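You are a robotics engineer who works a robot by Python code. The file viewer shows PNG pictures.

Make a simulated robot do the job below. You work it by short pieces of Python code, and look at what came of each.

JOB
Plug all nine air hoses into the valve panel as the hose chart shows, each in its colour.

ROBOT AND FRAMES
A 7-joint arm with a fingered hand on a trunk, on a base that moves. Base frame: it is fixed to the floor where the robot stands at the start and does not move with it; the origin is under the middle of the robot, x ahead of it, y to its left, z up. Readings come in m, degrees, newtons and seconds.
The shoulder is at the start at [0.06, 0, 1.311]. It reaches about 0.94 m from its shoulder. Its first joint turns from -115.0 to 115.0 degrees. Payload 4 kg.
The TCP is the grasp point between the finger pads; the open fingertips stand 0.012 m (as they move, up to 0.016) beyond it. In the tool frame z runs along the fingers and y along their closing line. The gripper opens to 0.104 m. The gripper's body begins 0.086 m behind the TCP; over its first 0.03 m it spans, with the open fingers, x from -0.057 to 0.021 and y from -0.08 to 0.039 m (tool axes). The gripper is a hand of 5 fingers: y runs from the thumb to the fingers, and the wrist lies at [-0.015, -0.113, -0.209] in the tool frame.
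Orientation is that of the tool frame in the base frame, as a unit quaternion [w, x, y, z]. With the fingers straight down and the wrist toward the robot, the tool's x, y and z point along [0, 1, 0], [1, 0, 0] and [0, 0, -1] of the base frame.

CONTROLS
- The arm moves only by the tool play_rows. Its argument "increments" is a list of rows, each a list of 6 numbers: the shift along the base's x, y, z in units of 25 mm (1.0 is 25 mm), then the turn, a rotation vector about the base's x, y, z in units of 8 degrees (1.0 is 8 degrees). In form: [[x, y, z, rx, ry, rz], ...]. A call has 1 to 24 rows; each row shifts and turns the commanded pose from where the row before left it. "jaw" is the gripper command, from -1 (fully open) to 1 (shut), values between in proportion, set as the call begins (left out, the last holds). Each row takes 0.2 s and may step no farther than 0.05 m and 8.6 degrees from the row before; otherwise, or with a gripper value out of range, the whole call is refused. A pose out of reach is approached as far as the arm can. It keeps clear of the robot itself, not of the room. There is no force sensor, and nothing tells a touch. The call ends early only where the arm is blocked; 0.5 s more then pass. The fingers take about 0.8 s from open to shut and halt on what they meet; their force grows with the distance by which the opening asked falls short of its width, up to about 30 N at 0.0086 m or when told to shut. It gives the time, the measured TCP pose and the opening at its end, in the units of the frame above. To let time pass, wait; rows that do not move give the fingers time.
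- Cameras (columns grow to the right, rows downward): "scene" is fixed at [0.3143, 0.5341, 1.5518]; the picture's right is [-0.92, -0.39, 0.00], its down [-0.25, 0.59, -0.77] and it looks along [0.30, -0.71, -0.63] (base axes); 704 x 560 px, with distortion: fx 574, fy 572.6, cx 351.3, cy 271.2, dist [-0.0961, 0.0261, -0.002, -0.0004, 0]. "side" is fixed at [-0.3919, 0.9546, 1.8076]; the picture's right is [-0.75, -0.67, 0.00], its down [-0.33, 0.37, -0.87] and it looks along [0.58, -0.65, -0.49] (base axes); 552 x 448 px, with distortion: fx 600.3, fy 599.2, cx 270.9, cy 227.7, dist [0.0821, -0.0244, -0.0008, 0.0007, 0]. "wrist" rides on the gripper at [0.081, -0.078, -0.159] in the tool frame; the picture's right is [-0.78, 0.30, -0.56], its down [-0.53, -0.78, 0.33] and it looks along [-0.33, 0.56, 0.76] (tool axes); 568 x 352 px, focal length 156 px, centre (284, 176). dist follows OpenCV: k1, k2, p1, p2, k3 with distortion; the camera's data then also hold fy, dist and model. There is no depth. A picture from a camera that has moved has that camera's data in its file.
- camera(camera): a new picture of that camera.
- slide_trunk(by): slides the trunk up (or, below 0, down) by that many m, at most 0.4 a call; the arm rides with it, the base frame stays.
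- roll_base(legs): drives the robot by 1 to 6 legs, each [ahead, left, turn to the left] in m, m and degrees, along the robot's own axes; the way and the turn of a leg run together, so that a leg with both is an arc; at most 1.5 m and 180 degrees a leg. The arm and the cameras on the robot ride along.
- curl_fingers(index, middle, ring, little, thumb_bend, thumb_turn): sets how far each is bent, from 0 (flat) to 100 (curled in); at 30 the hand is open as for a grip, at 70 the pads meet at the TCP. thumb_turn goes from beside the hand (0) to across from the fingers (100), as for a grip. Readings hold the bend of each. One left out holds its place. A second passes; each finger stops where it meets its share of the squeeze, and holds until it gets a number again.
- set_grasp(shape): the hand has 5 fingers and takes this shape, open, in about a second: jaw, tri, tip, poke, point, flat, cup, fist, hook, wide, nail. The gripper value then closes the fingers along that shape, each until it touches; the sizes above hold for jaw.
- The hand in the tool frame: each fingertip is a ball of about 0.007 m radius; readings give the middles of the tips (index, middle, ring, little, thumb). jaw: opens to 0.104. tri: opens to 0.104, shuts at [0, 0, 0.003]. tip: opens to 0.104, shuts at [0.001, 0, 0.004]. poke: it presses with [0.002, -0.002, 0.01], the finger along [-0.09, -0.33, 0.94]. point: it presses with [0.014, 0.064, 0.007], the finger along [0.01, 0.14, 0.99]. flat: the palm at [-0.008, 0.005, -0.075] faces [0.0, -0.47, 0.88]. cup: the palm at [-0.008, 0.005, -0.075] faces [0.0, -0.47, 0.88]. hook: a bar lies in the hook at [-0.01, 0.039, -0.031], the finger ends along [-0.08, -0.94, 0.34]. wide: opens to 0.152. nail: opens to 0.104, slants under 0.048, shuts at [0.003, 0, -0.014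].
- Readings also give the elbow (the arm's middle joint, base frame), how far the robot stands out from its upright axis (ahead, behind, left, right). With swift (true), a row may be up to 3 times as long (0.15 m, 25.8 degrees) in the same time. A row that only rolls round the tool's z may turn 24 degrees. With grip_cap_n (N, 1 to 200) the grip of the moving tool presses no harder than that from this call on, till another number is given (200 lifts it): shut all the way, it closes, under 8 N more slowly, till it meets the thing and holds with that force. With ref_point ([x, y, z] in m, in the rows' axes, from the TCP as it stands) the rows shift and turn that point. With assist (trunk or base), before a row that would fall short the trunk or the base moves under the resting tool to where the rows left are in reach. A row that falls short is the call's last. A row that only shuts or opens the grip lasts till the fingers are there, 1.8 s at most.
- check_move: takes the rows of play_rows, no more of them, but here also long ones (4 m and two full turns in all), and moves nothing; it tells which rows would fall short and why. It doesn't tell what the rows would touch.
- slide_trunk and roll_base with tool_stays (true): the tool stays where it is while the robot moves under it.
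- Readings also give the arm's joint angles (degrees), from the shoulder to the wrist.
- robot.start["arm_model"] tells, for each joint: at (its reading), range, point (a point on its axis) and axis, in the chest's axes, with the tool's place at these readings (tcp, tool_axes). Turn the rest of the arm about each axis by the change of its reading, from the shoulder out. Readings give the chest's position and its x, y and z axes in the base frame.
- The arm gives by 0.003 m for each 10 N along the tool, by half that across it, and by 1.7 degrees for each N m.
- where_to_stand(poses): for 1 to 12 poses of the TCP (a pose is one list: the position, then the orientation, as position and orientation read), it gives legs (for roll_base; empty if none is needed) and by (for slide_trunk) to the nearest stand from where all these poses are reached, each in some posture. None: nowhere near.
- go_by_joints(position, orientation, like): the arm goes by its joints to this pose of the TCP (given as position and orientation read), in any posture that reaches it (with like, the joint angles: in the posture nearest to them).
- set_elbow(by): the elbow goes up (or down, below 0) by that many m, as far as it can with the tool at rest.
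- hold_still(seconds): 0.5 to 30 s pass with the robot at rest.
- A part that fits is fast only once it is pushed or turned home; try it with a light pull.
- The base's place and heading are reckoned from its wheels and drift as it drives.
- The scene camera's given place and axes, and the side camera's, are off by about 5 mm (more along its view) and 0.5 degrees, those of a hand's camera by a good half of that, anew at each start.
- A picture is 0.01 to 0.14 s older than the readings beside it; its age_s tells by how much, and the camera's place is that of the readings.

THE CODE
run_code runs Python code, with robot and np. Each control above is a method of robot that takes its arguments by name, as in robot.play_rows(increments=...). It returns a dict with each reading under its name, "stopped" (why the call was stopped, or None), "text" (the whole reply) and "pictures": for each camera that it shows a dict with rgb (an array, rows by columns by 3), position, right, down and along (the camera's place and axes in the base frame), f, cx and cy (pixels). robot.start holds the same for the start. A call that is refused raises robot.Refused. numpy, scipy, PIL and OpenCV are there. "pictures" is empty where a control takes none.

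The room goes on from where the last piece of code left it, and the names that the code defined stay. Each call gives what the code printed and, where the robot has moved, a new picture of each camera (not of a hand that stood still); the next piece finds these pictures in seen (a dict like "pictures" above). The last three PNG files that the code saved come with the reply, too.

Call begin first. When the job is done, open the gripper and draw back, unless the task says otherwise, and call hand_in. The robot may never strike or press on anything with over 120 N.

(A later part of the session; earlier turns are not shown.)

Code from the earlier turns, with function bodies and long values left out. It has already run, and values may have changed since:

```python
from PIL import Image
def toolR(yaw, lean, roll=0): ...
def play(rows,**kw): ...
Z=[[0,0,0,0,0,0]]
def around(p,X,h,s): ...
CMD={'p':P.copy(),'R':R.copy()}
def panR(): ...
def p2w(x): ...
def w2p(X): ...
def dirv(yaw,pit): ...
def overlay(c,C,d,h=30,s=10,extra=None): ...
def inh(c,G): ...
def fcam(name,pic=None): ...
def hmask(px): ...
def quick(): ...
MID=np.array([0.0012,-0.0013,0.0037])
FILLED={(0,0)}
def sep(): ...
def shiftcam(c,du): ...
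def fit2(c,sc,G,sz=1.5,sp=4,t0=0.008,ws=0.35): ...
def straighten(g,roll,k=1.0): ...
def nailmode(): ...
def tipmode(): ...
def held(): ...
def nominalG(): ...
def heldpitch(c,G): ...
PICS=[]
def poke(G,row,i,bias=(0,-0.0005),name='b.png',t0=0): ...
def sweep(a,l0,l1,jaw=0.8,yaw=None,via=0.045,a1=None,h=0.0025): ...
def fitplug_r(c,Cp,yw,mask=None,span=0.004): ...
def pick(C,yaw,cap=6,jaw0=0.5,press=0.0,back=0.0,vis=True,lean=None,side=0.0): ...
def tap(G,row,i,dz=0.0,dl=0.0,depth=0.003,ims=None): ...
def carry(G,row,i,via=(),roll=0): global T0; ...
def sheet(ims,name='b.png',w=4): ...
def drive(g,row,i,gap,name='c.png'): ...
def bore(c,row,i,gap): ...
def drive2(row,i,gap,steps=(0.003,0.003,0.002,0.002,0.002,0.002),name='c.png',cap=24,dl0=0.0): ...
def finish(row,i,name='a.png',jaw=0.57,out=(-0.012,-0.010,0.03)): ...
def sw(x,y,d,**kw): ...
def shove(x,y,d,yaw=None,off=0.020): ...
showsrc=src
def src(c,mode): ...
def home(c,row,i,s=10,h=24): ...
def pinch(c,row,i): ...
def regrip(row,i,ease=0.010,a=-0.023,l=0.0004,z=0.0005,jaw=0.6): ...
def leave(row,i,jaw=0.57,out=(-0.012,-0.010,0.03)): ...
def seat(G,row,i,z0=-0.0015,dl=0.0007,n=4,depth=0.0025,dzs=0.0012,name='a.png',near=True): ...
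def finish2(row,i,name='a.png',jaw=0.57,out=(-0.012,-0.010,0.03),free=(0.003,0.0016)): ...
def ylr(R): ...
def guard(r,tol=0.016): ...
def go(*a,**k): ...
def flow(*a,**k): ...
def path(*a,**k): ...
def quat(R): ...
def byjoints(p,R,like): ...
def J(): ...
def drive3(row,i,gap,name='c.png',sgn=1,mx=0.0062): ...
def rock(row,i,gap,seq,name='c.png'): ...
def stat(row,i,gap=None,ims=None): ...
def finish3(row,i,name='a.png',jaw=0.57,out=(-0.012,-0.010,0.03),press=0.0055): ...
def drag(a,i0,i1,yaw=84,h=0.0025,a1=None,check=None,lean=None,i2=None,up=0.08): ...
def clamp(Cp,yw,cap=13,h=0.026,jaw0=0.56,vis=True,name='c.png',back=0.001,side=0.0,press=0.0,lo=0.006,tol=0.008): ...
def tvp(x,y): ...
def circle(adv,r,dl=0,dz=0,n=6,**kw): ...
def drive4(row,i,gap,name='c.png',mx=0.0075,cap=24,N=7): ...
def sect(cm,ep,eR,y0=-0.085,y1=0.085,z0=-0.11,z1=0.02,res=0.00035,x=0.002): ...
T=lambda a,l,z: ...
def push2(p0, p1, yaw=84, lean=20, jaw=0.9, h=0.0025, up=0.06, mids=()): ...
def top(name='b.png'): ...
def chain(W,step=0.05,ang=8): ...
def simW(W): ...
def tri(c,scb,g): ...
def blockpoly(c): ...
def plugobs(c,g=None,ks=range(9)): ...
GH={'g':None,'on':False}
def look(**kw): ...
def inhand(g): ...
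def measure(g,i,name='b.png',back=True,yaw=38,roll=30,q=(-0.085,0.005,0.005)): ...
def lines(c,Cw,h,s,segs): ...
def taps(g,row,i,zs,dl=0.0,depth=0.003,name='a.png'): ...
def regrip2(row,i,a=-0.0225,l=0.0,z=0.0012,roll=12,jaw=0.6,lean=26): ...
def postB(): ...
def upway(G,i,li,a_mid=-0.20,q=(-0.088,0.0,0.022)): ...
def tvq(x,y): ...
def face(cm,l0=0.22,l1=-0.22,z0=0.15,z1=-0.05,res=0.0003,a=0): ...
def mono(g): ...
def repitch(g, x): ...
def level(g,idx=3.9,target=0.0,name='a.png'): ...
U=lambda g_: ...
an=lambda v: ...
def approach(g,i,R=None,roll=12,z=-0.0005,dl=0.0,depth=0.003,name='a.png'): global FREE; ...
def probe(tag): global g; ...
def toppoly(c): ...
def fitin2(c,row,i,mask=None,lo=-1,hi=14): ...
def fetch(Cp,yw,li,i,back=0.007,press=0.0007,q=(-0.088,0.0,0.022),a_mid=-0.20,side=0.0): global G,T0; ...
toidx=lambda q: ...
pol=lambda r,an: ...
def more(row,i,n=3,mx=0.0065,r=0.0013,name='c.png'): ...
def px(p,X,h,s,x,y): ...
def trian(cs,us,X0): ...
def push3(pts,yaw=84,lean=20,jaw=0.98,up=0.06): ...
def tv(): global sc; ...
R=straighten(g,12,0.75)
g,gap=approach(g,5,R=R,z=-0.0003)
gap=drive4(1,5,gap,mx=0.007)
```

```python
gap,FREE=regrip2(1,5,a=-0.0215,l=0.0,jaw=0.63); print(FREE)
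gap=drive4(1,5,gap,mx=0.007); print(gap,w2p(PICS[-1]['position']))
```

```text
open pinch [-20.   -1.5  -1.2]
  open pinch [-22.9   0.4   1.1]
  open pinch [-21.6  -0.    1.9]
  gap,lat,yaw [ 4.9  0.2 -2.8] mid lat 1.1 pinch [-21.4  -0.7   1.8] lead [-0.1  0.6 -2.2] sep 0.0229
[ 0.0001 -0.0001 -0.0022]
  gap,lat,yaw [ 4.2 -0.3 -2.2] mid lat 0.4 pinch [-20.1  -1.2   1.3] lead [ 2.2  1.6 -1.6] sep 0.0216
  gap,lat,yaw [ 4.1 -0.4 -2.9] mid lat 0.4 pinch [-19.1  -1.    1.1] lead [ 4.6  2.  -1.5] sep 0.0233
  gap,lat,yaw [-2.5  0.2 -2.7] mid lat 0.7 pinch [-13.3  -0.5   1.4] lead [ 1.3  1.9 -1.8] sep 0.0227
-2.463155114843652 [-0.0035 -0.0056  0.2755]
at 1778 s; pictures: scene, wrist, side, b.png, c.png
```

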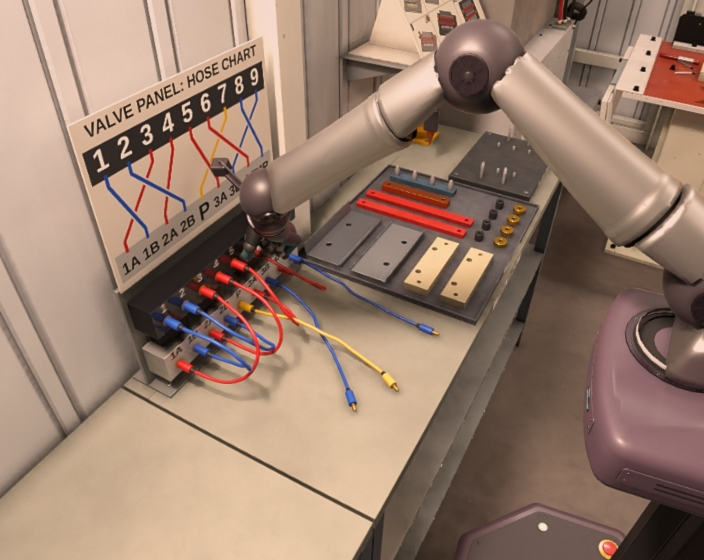

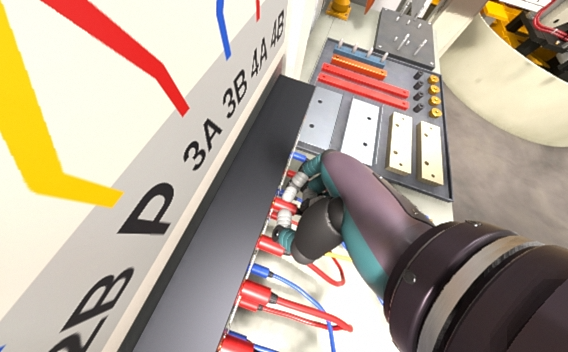

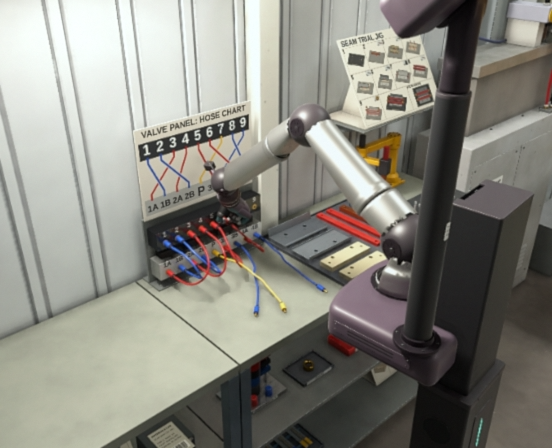

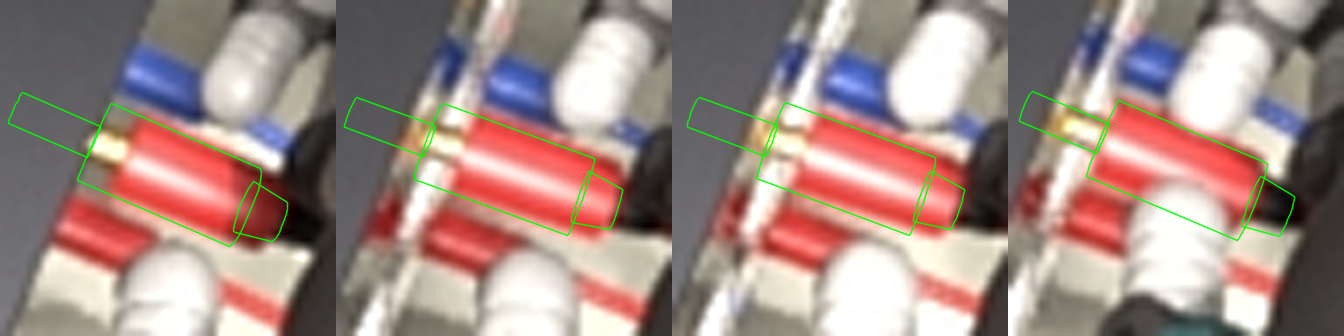

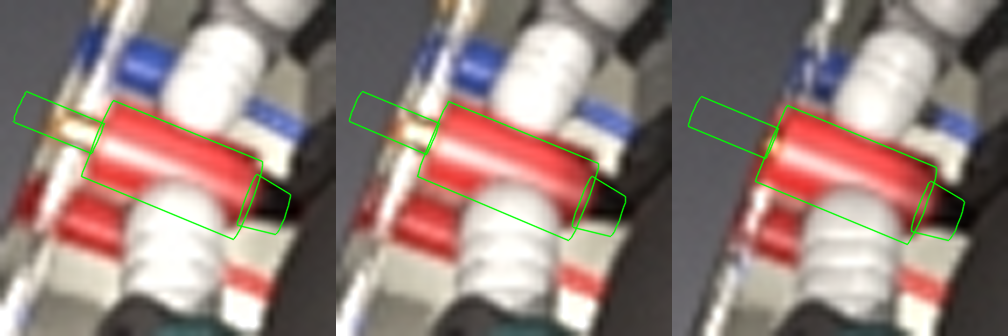

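```python
finish3(1,5,out=(-0.012,-0.005,0.03),jaw=0.62); GH.update(on=False,g=None); go(CMD['p']+panR()@[-0.06,-0.02,0.05]); tipmode(); postB(); tv(); print(J())
```

```text
press  gap,lat,yaw [-2.5  0.4 -3.2] mid lat 1.0 pinch [-13.3  -0.5   0.6] lead [ 5.5  1.8 -1. ] sep 0.0229
 pull   gap,lat,yaw [-0.6  0.  -2.8] mid lat 0.6 pinch [-17.8  -1.7   1. ] lead [-2.5  1.7 -1.4] sep 0.0227
   free: gap [ 0.9  1.2 -2.1] 7
joints [96.0, 57.1, 80.2, 113.8, -25.1, 27.3, 1.2]
[ 98.  67.  69. 112. -33.  24. -10.]
at 1798 s; pictures: scene, wrist, side, a.png, b.png
```

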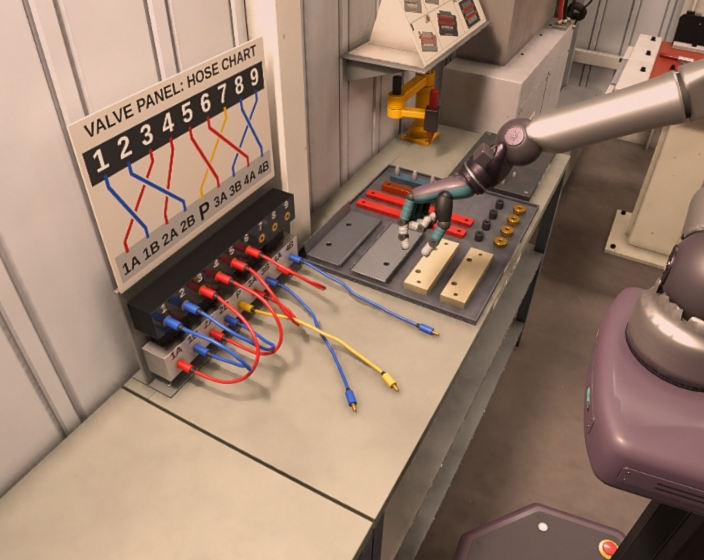

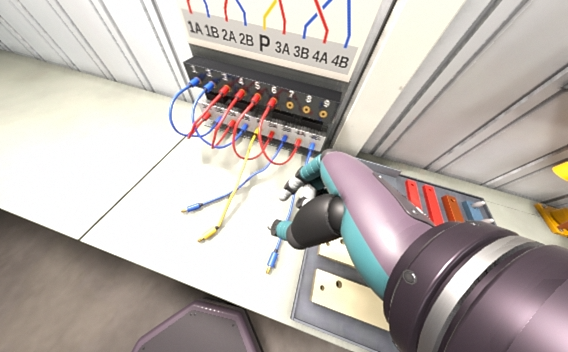

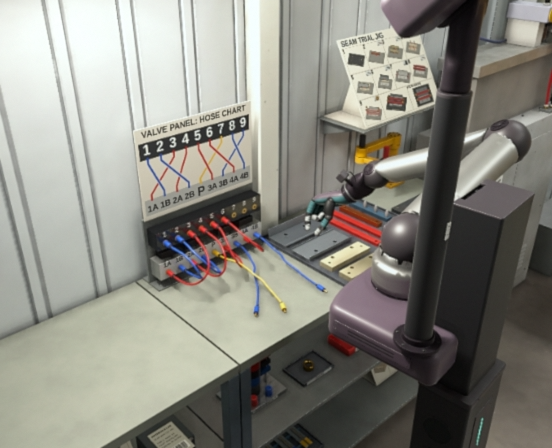

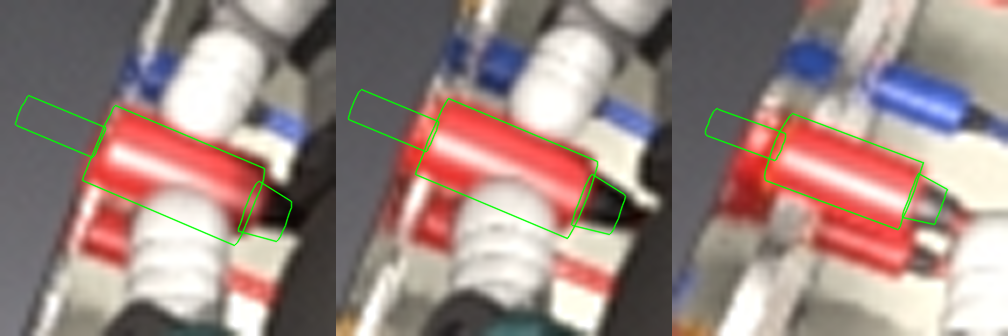

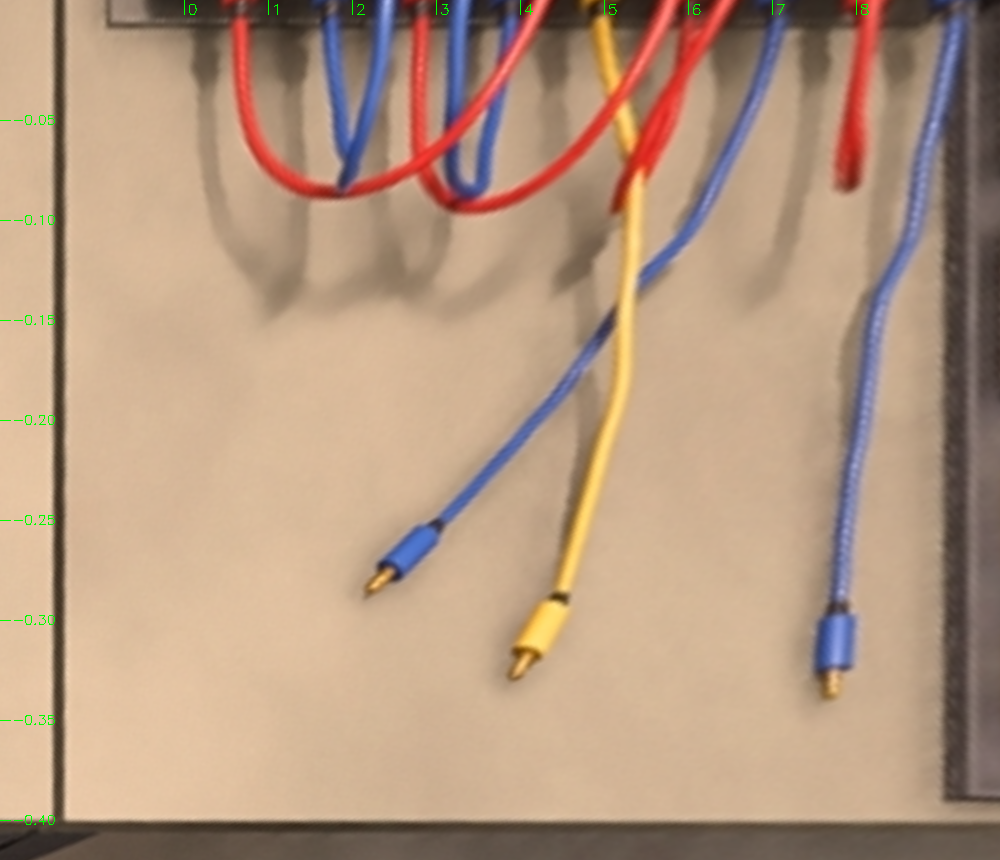

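```python
print(FILLED)
nailmode(); g=fetch(tvq(541,628),142,4,6)
```

```text
{(0, 1), (0, 7), (1, 2), (0, 4), (0, 0), (1, 5), (1, 1), (0, 3), (1, 4), (0, 6), (0, 2), (0, 5), (1, 0), (0, 8), (1, 3)}
[ 72.  92.  65.  96. -46.  50. -45.]
 refit [-1.5  1.1  0. ] 4.8 2.09
 low refit [ 1.7 -3.3  0. ] -1.1 1.79
 pick err [ 1.6 -2.3  0.9]
 at bench: mid-plug mm [ 4.9 -1.8  0.8] cmd-est [ 0.6 -0.2 -1.4]
 closed [ 0.0047  0.0096 -0.0137] [ 0.0023 -0.0134 -0.0156] plug-MID (f,l,u) [5.8 1.7 0.2]
 gripped sep 0.023 fit [-1.8 -4.8  0.  -7.   0. ]
[ 41.  54.  31.  82. -21.  31.  57.]
 2view [ 0.3  3.5  7.6 -0.1  1.1] in hand [-16.4   0.8] [4.4 2.8 7.8] t 5.9 sep 0.0237
 2view [ -0.2   2.    3.9  -5.2 -14.1] in hand [-27.6 -12. ] [ 2.7  4.8 11.8] t 11.7 sep 0.0237
at 1821 s; pictures: scene, wrist, side, c.png, b.png
```

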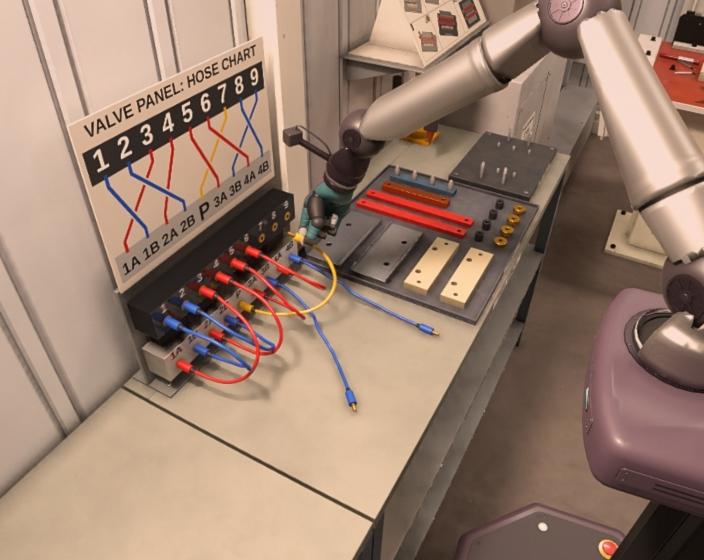

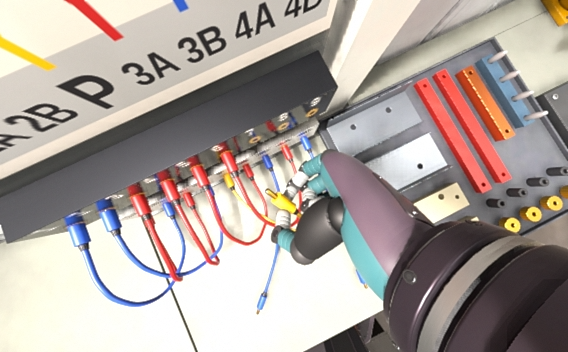

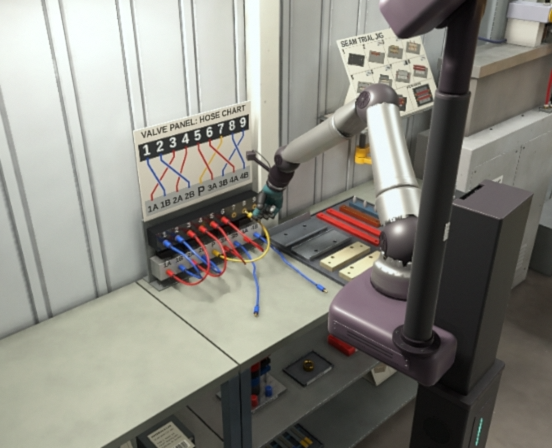

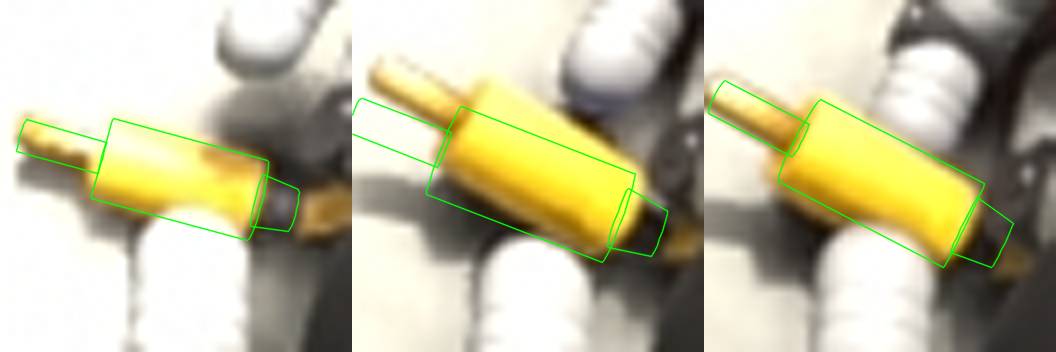

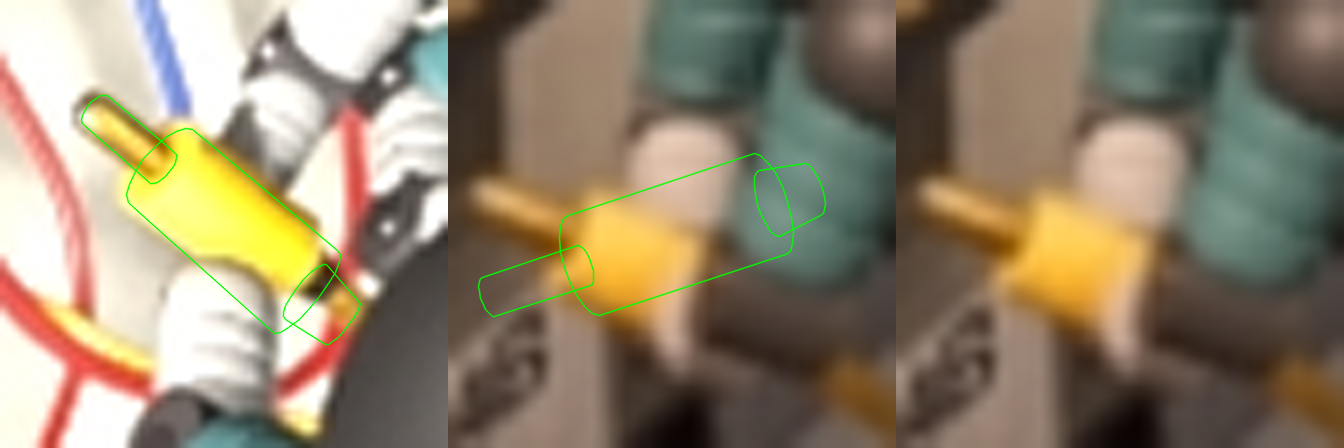

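```python
c=look(); scb=shiftcam(fcam('scene'),(0.1,-0.25)); Xc=inh(c,g)[0]
P1,e1=trian([c,scb],[px(c,Xc,28,8,92,108),px(scb,Xc,16,14,30,187)],Xc)
P2,e2=trian([c,scb],[px(c,Xc,28,8,158,166),px(scb,Xc,16,14,128,236)],Xc)
d=(P1-P2)/np.linalg.norm(P1-P2); print(e1,e2,np.linalg.norm(P1-P2))
g0={'C':c['eR'].T@(P2-d*0.0132-c['ep']),'d':c['eR'].T@d}; print(inhand(g0))
g2,x=fit2(c,fcam('scene'),g0,sp=10); print(x,inhand(g2)); Image.fromarray(tri(c,scb,g2)).save('b.png'); showsrc('level')
```

```text
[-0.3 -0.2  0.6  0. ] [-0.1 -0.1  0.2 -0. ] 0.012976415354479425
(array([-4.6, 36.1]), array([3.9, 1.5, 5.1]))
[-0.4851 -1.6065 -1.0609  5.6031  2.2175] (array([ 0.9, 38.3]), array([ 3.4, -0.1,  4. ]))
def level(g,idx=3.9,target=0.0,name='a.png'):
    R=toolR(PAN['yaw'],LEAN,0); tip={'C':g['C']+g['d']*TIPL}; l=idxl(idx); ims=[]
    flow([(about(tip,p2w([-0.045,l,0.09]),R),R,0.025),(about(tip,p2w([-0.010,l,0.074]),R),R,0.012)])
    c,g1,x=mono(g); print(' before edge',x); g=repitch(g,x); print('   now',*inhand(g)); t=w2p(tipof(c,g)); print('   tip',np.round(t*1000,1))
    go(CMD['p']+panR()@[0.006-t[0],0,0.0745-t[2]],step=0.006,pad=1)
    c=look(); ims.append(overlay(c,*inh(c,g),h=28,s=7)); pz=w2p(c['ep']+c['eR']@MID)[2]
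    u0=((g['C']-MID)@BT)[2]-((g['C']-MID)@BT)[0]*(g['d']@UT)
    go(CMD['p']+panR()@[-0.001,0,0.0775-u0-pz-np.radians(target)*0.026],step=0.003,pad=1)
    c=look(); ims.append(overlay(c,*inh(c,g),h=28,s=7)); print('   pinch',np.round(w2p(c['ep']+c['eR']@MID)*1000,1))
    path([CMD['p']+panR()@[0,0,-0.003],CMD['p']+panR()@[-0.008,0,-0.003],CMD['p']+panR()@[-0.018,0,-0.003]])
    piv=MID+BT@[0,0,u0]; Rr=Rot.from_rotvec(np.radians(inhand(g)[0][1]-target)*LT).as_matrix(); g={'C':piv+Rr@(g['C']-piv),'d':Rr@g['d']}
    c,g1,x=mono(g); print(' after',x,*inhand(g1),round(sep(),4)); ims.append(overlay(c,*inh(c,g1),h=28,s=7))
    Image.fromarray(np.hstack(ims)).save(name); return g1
at 1821 s; pictures: b.png
```

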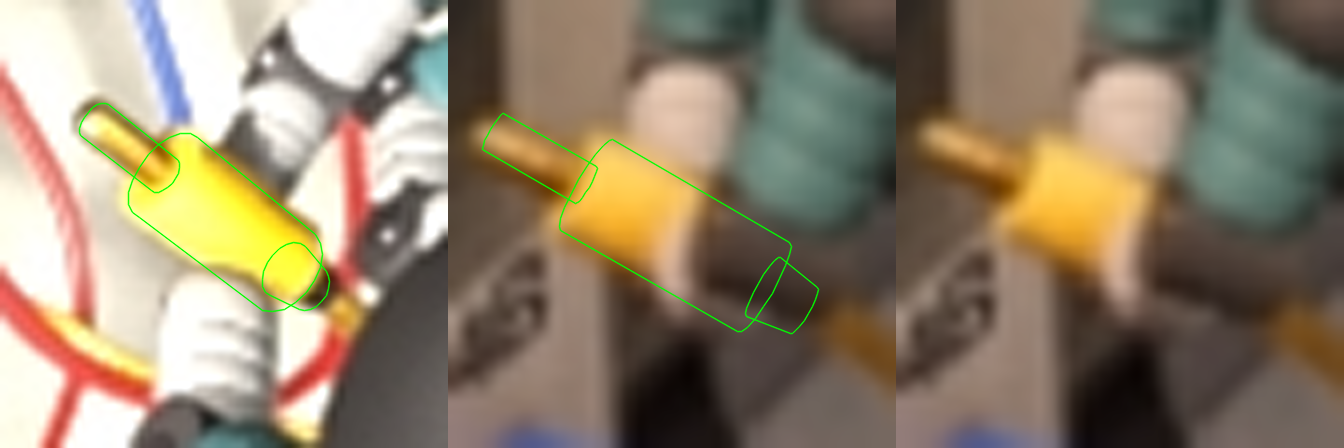

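```python
g=g2; Jt=g['C']-g['d']*0.019; at=lambda q,R:p2w(q)-R@Jt
W=[]
for y,ln,ro,q in ((84,36,14,(-0.165,-0.05,0.12)),(125,34,3,(-0.205,-0.04,0.10)),(155,28,0,(-0.235,-0.035,0.07)),(190,26,0,(-0.26,-0.03,0.02)),(195,26,0,(-0.275,-0.03,-0.025))):
    R=toolR(y,ln,ro); W.append((at(q,R),R,0.02))
GH.update(on=False,g=None); flow(W); held(); print(J())
c=quick(); pm=w2p(c['ep']+c['eR']@MID); print(pm)
go(CMD['p']+[0,0,(-0.0483+0.004)-pm[2]],step=0.005,pad=1); c=quick(); print(w2p(c['ep']+c['eR']@MID))
X=c['ep']+c['eR']@MID; a0=around(c,X,45,6)
play(Z*3,jaw=0.56); c=quick(); a1=around(c,X,45,6)
go(CMD['p']+[0,0,0.035],step=0.008,pad=1); c=quick(); a2=around(c,X,45,6)
Image.fromarray(np.hstack([a0,a1,a2])).save('a.png')
```

```text
[ 50.  98.  67.  69. -50.  88. -85.]
[-0.2863 -0.0321 -0.0178]
[-0.2863 -0.0348 -0.044 ]
at 1833 s; pictures: scene, wrist, side, a.png
```

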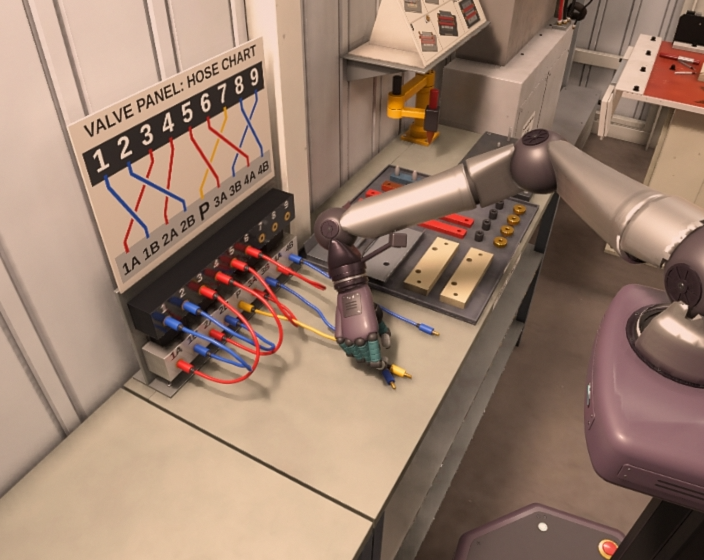

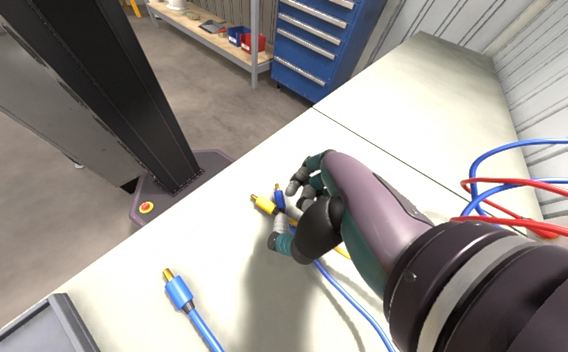

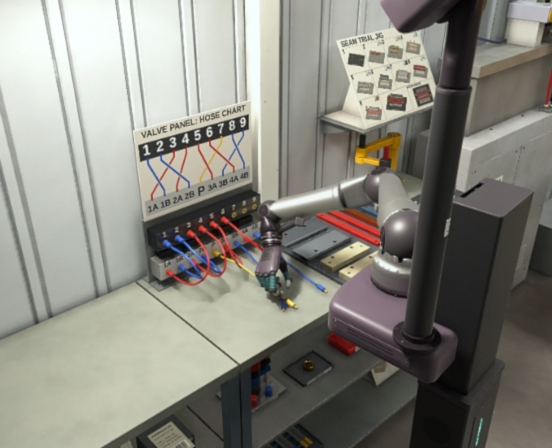

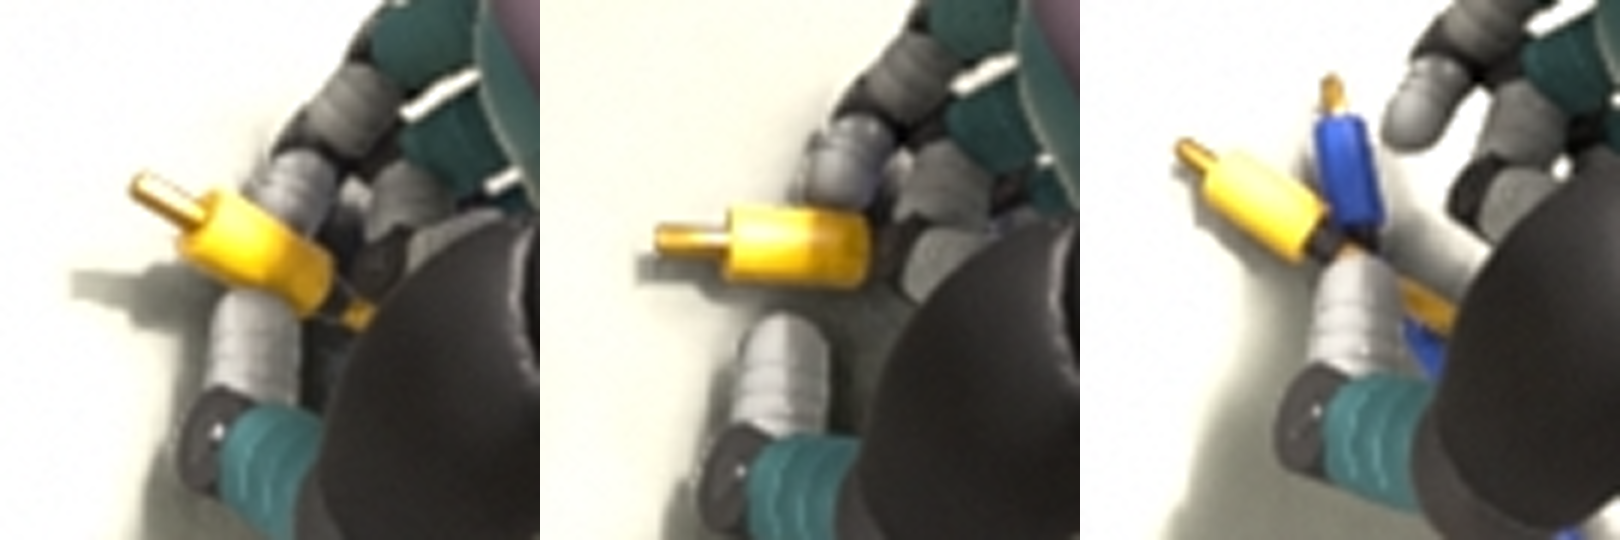

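```python
go(CMD['p']+[0,0,0.06],step=0.015); go(p2w([-0.29,-0.09,0.11]),toolR(140,30)); tv(); tipmode(); print(J())
```

```text
[ 98.  66.  69. 112. -31.  25. -12.]
at 1843 s; pictures: scene, wrist, side, b.png
```

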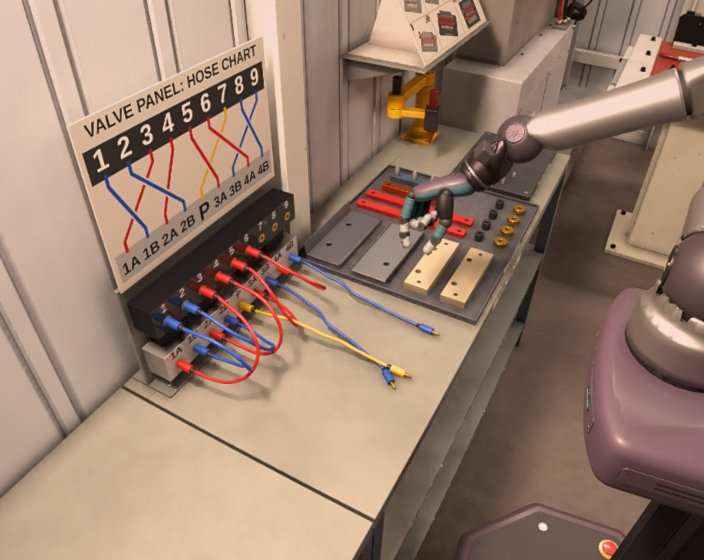

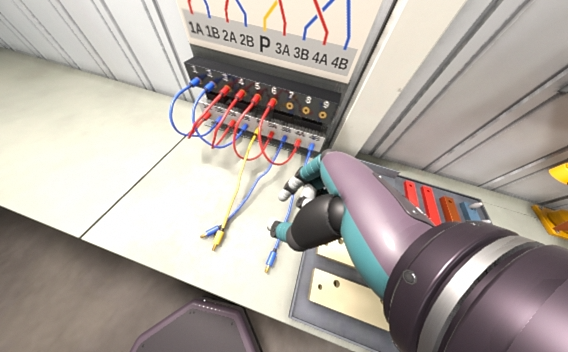

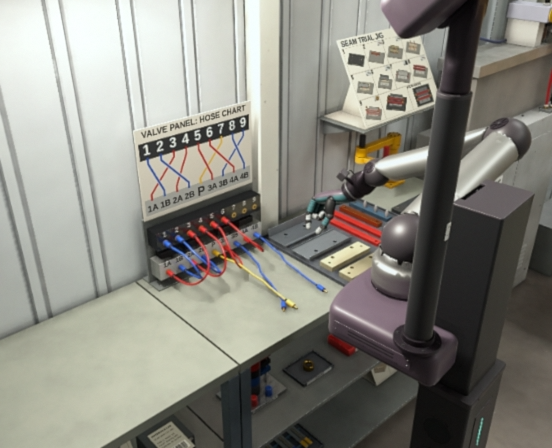

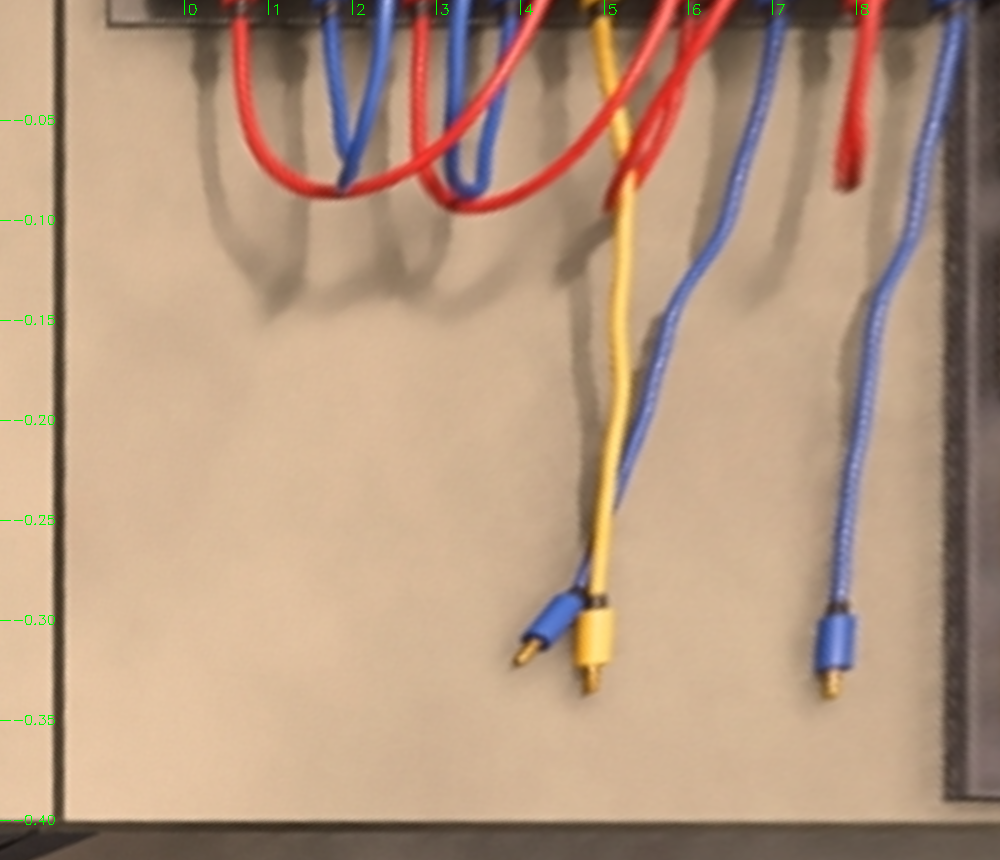

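```python
push3([(-0.324,4.40,0.002),(-0.324,4.75,0.002),(-0.321,4.98,0.002),(-0.312,4.72,0.002),(-0.300,4.45,0.002),(-0.283,4.0,0.002),(-0.272,3.6,0.002)],lean=16)
tv()
```

```text
at 1861 s; pictures: scene, wrist, side, b.png
```

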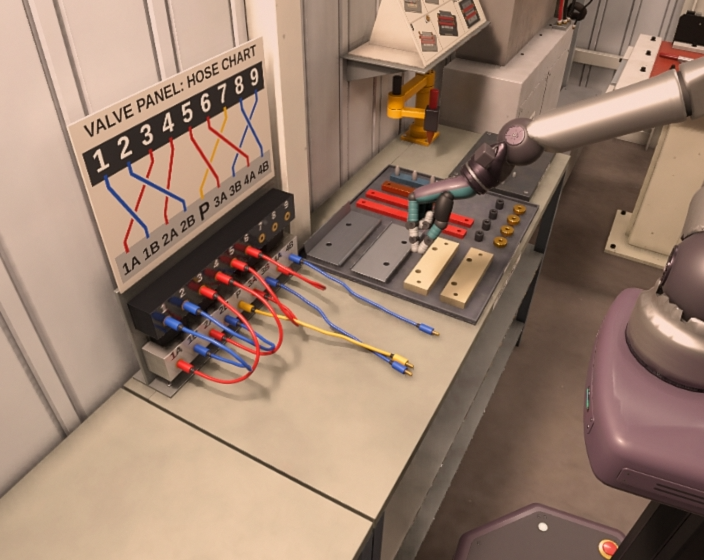

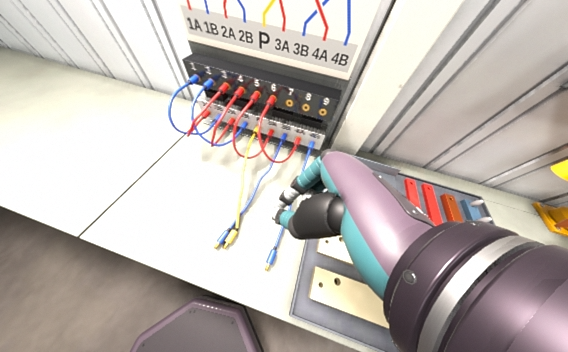

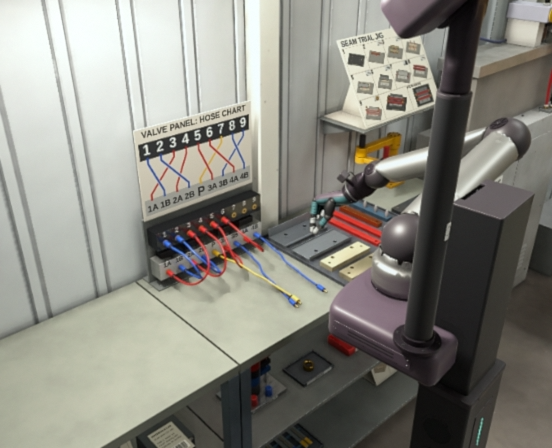

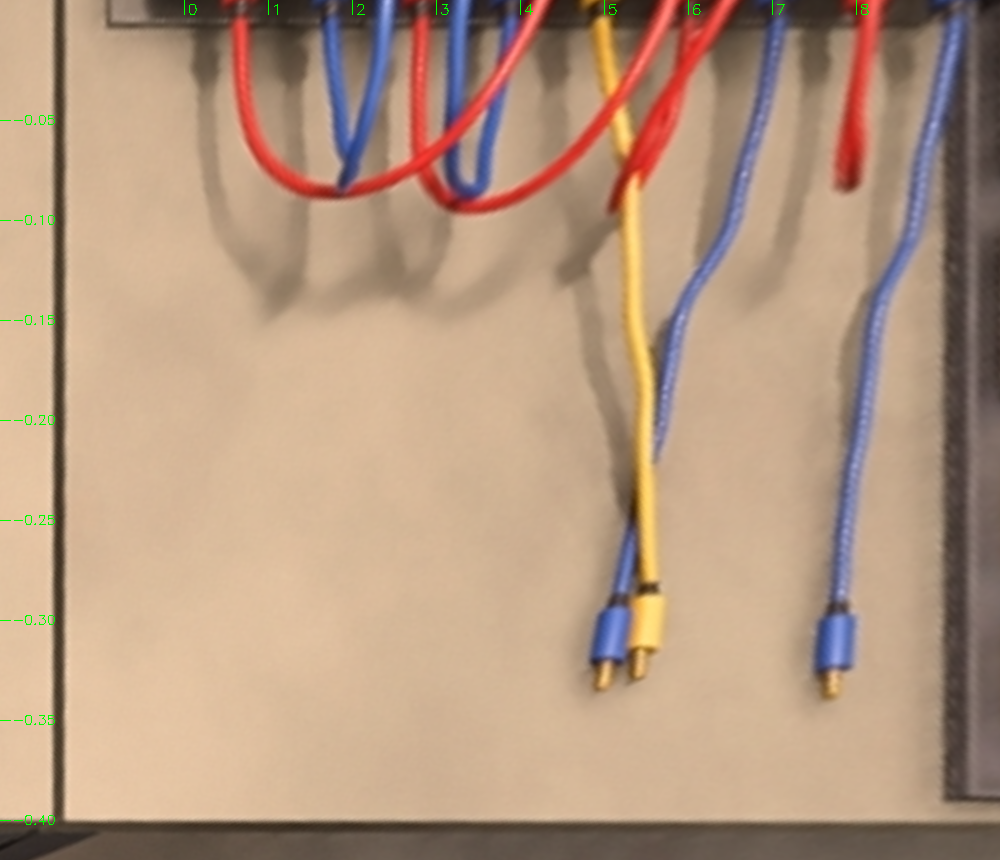

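```python
push3([(-0.232,4.7,0.013),(-0.232,5.5,0.013),(-0.232,6.3,0.012)],lean=16)
tv()
```

```text
at 1873 s; pictures: scene, wrist, side, b.png
```

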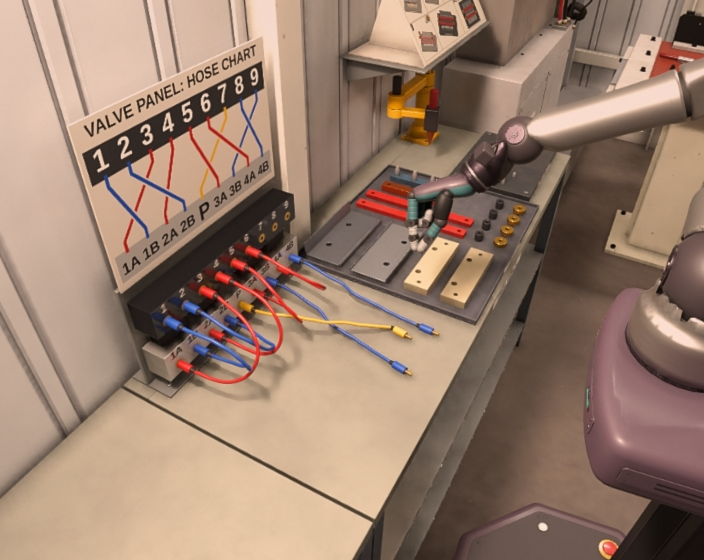

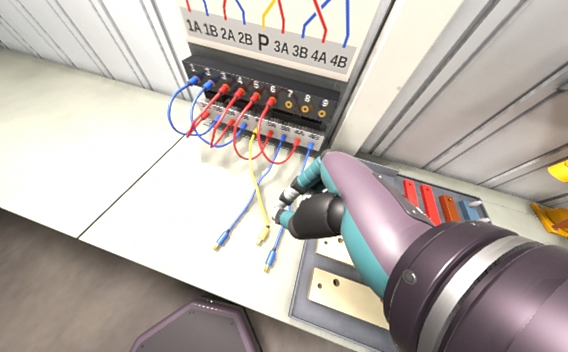

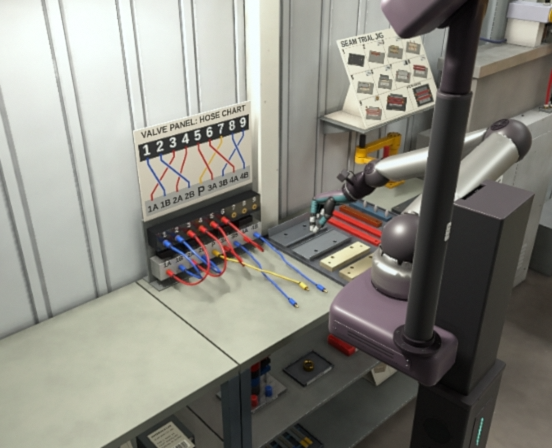

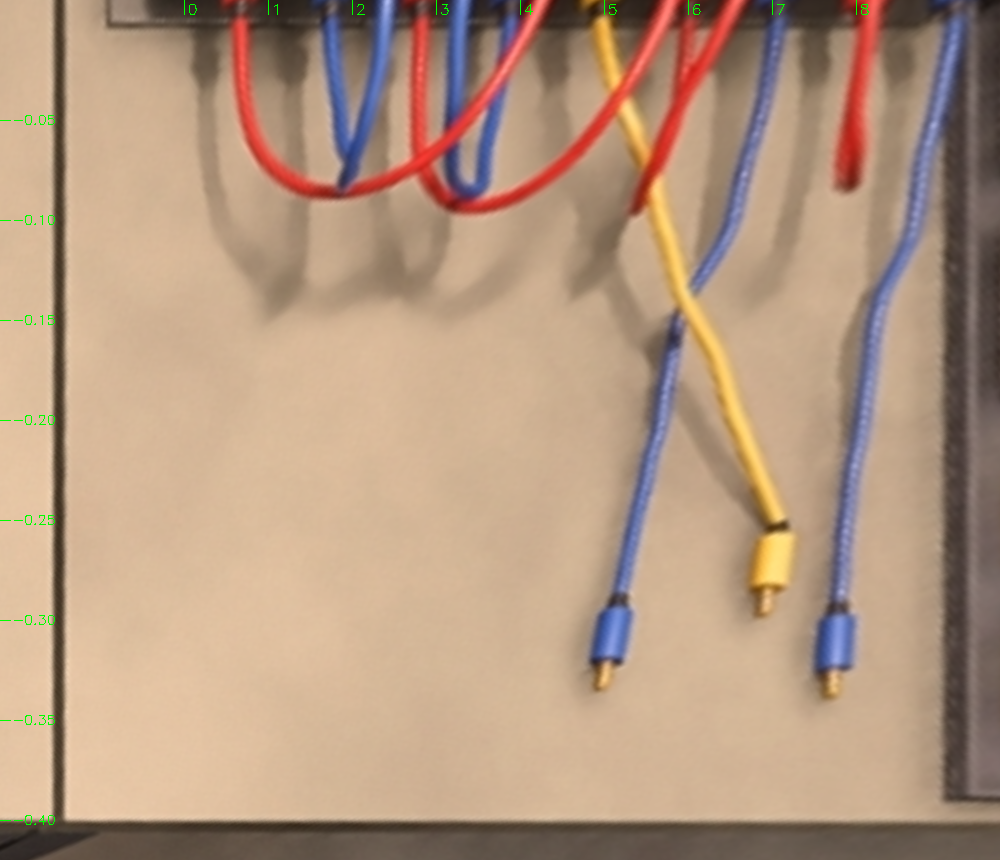

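```python
push3([(-0.284,5.65,0.002),(-0.280,4.8,0.002),(-0.268,4.1,0.002),(-0.248,3.3,0.002),(-0.224,2.6,0.002),(-0.200,2.1,0.002)],lean=18)
push3([(-0.247,7.42,0.004),(-0.258,6.6,0.003),(-0.272,5.7,0.003),(-0.278,4.6,0.003)],lean=16)
tv()
```

```text
at 1903 s; pictures: scene, wrist, side, b.png
```

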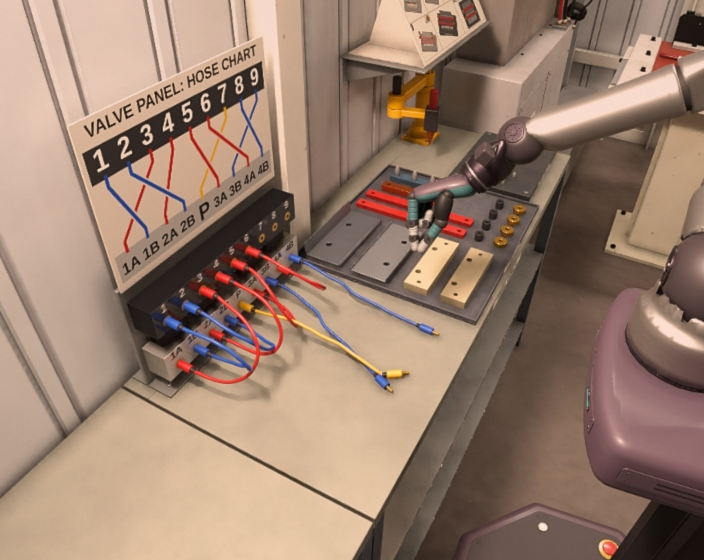

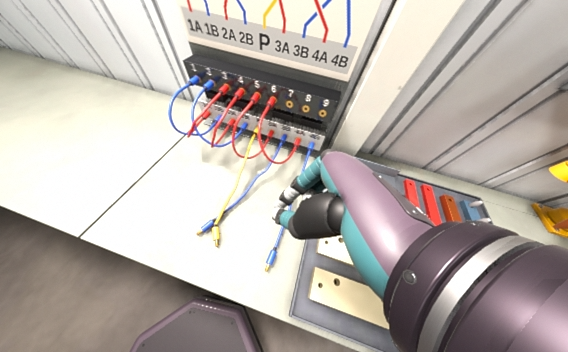

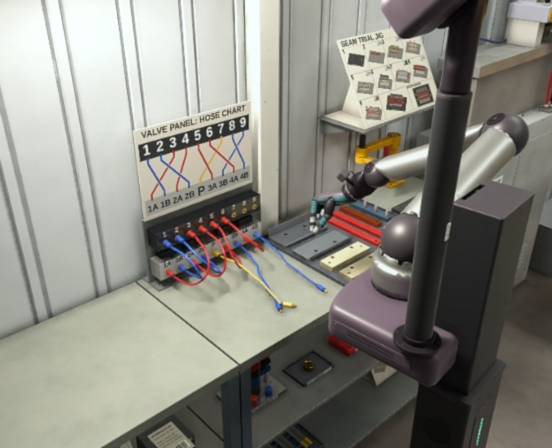

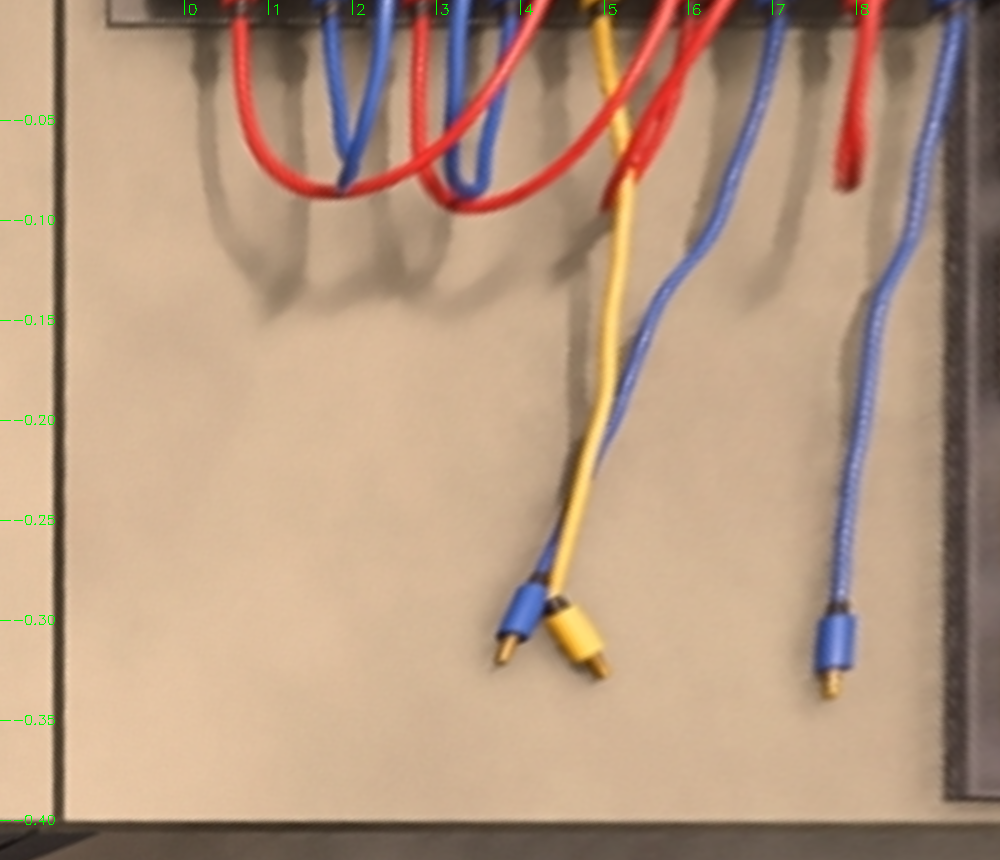

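```python
print(J())
Cy=tvq(574,634); print(w2p(Cy))
play(Z*2,jaw=0.6); R=toolR(198,22)
go(p2w([-0.29,-0.08,0.10]),toolR(140,28)); go(Cy+[0,0,0.06]-R@MID,R); go(Cy+[0,0,0.025]-R@MID,R,step=0.012,pad=1); print(J())
c=quick(); e=Cy+[0,0,0.025]-R@MID-c['ep']; print(e,c['tips'])
b=fitplug_r(c,Cy,208,mask=hmask); print(np.round((b[0]-Cy)*1000,1),b[1],b[2])
Image.fromarray(overlay(c,b[0],dirv(b[1],0),h=45,s=7)).save('a.png')
```

```text
[ 97.  64.  66. 112. -25.  23. -17.]
[-0.307  -0.027  -0.0483]
[ 52.  93.  65.  77. -48.  84. -86.]
[0.0015 0.001  0.0001] [[-0.0001  0.0165  0.0041]
 [-0.0073 -0.004  -0.0483]
 [-0.0247 -0.0069 -0.0553]
 [-0.0366 -0.0078 -0.0621]
 [-0.0001 -0.0179  0.0037]]
[-2.2  3.7  0. ] 218.46038758269535 1.2685056578872225
at 1910 s; pictures: scene, wrist, side, a.png
```

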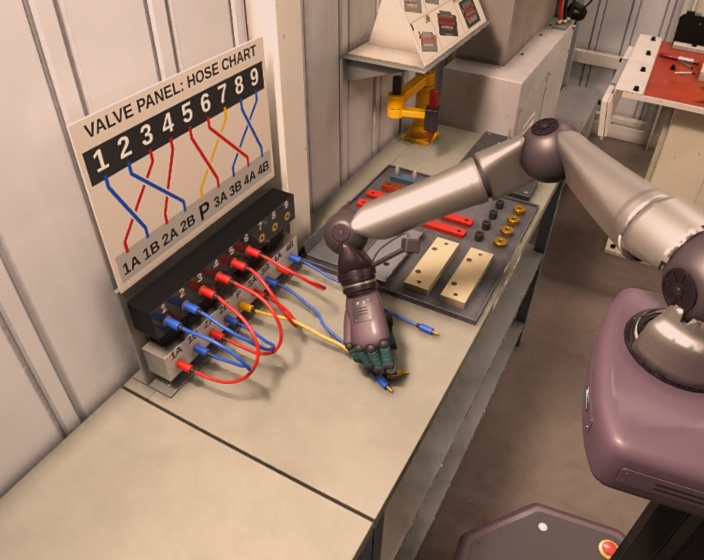

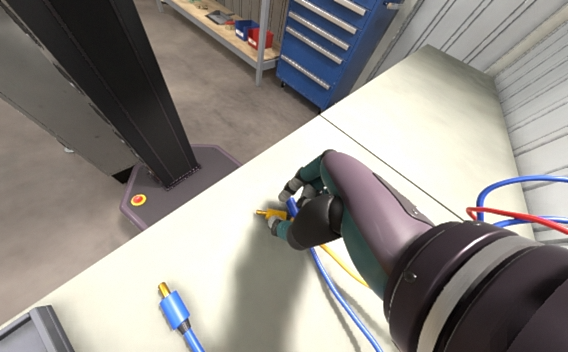

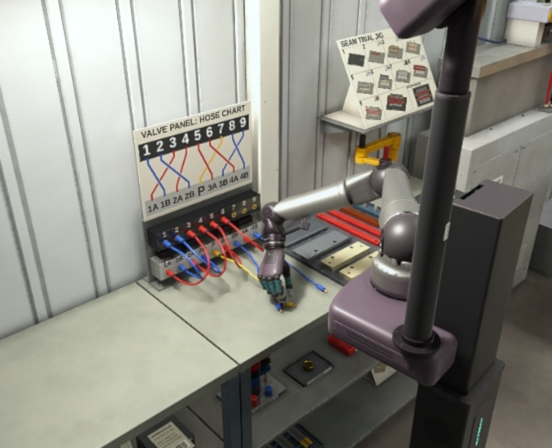

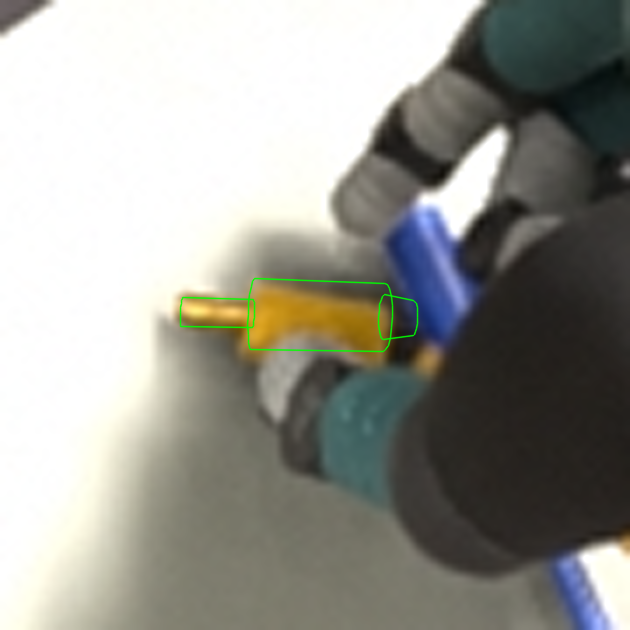

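```python
Cg=Cy+0.4*(b[0]-Cy); R=toolR(203,22)
go(Cg+[0,0,0.014]-R@MID+e,R,jaw=0.54,step=0.008,pad=1); c=quick(); e2=Cg+[0,0,0.014]-R@MID-c['ep']; print(e2)
go(CMD['p']+e2*0.8+[0,0,-0.0145],step=0.005,pad=1); c=quick(); X=c['ep']+c['eR']@MID; print(w2p(X)); a0=around(c,X,40,6)
play(Z*2,jaw=1,grip_cap_n=8); c=quick(); a1=around(c,X,40,6); print(sep())
go(CMD['p']+[0,0,0.024]+panR()@[0.003,0,0],step=0.008,pad=1); c=quick(); a2=around(c,c['ep']+c['eR']@MID,40,6); print(sep())
Image.fromarray(np.hstack([a0,a1,a2])).save('a.png')
```

```text
[-0.001   0.0011  0.0009]
[-0.3061 -0.0241 -0.0468]
0.0241
0.0247
at 1915 s; pictures: scene, wrist, side, a.png
```

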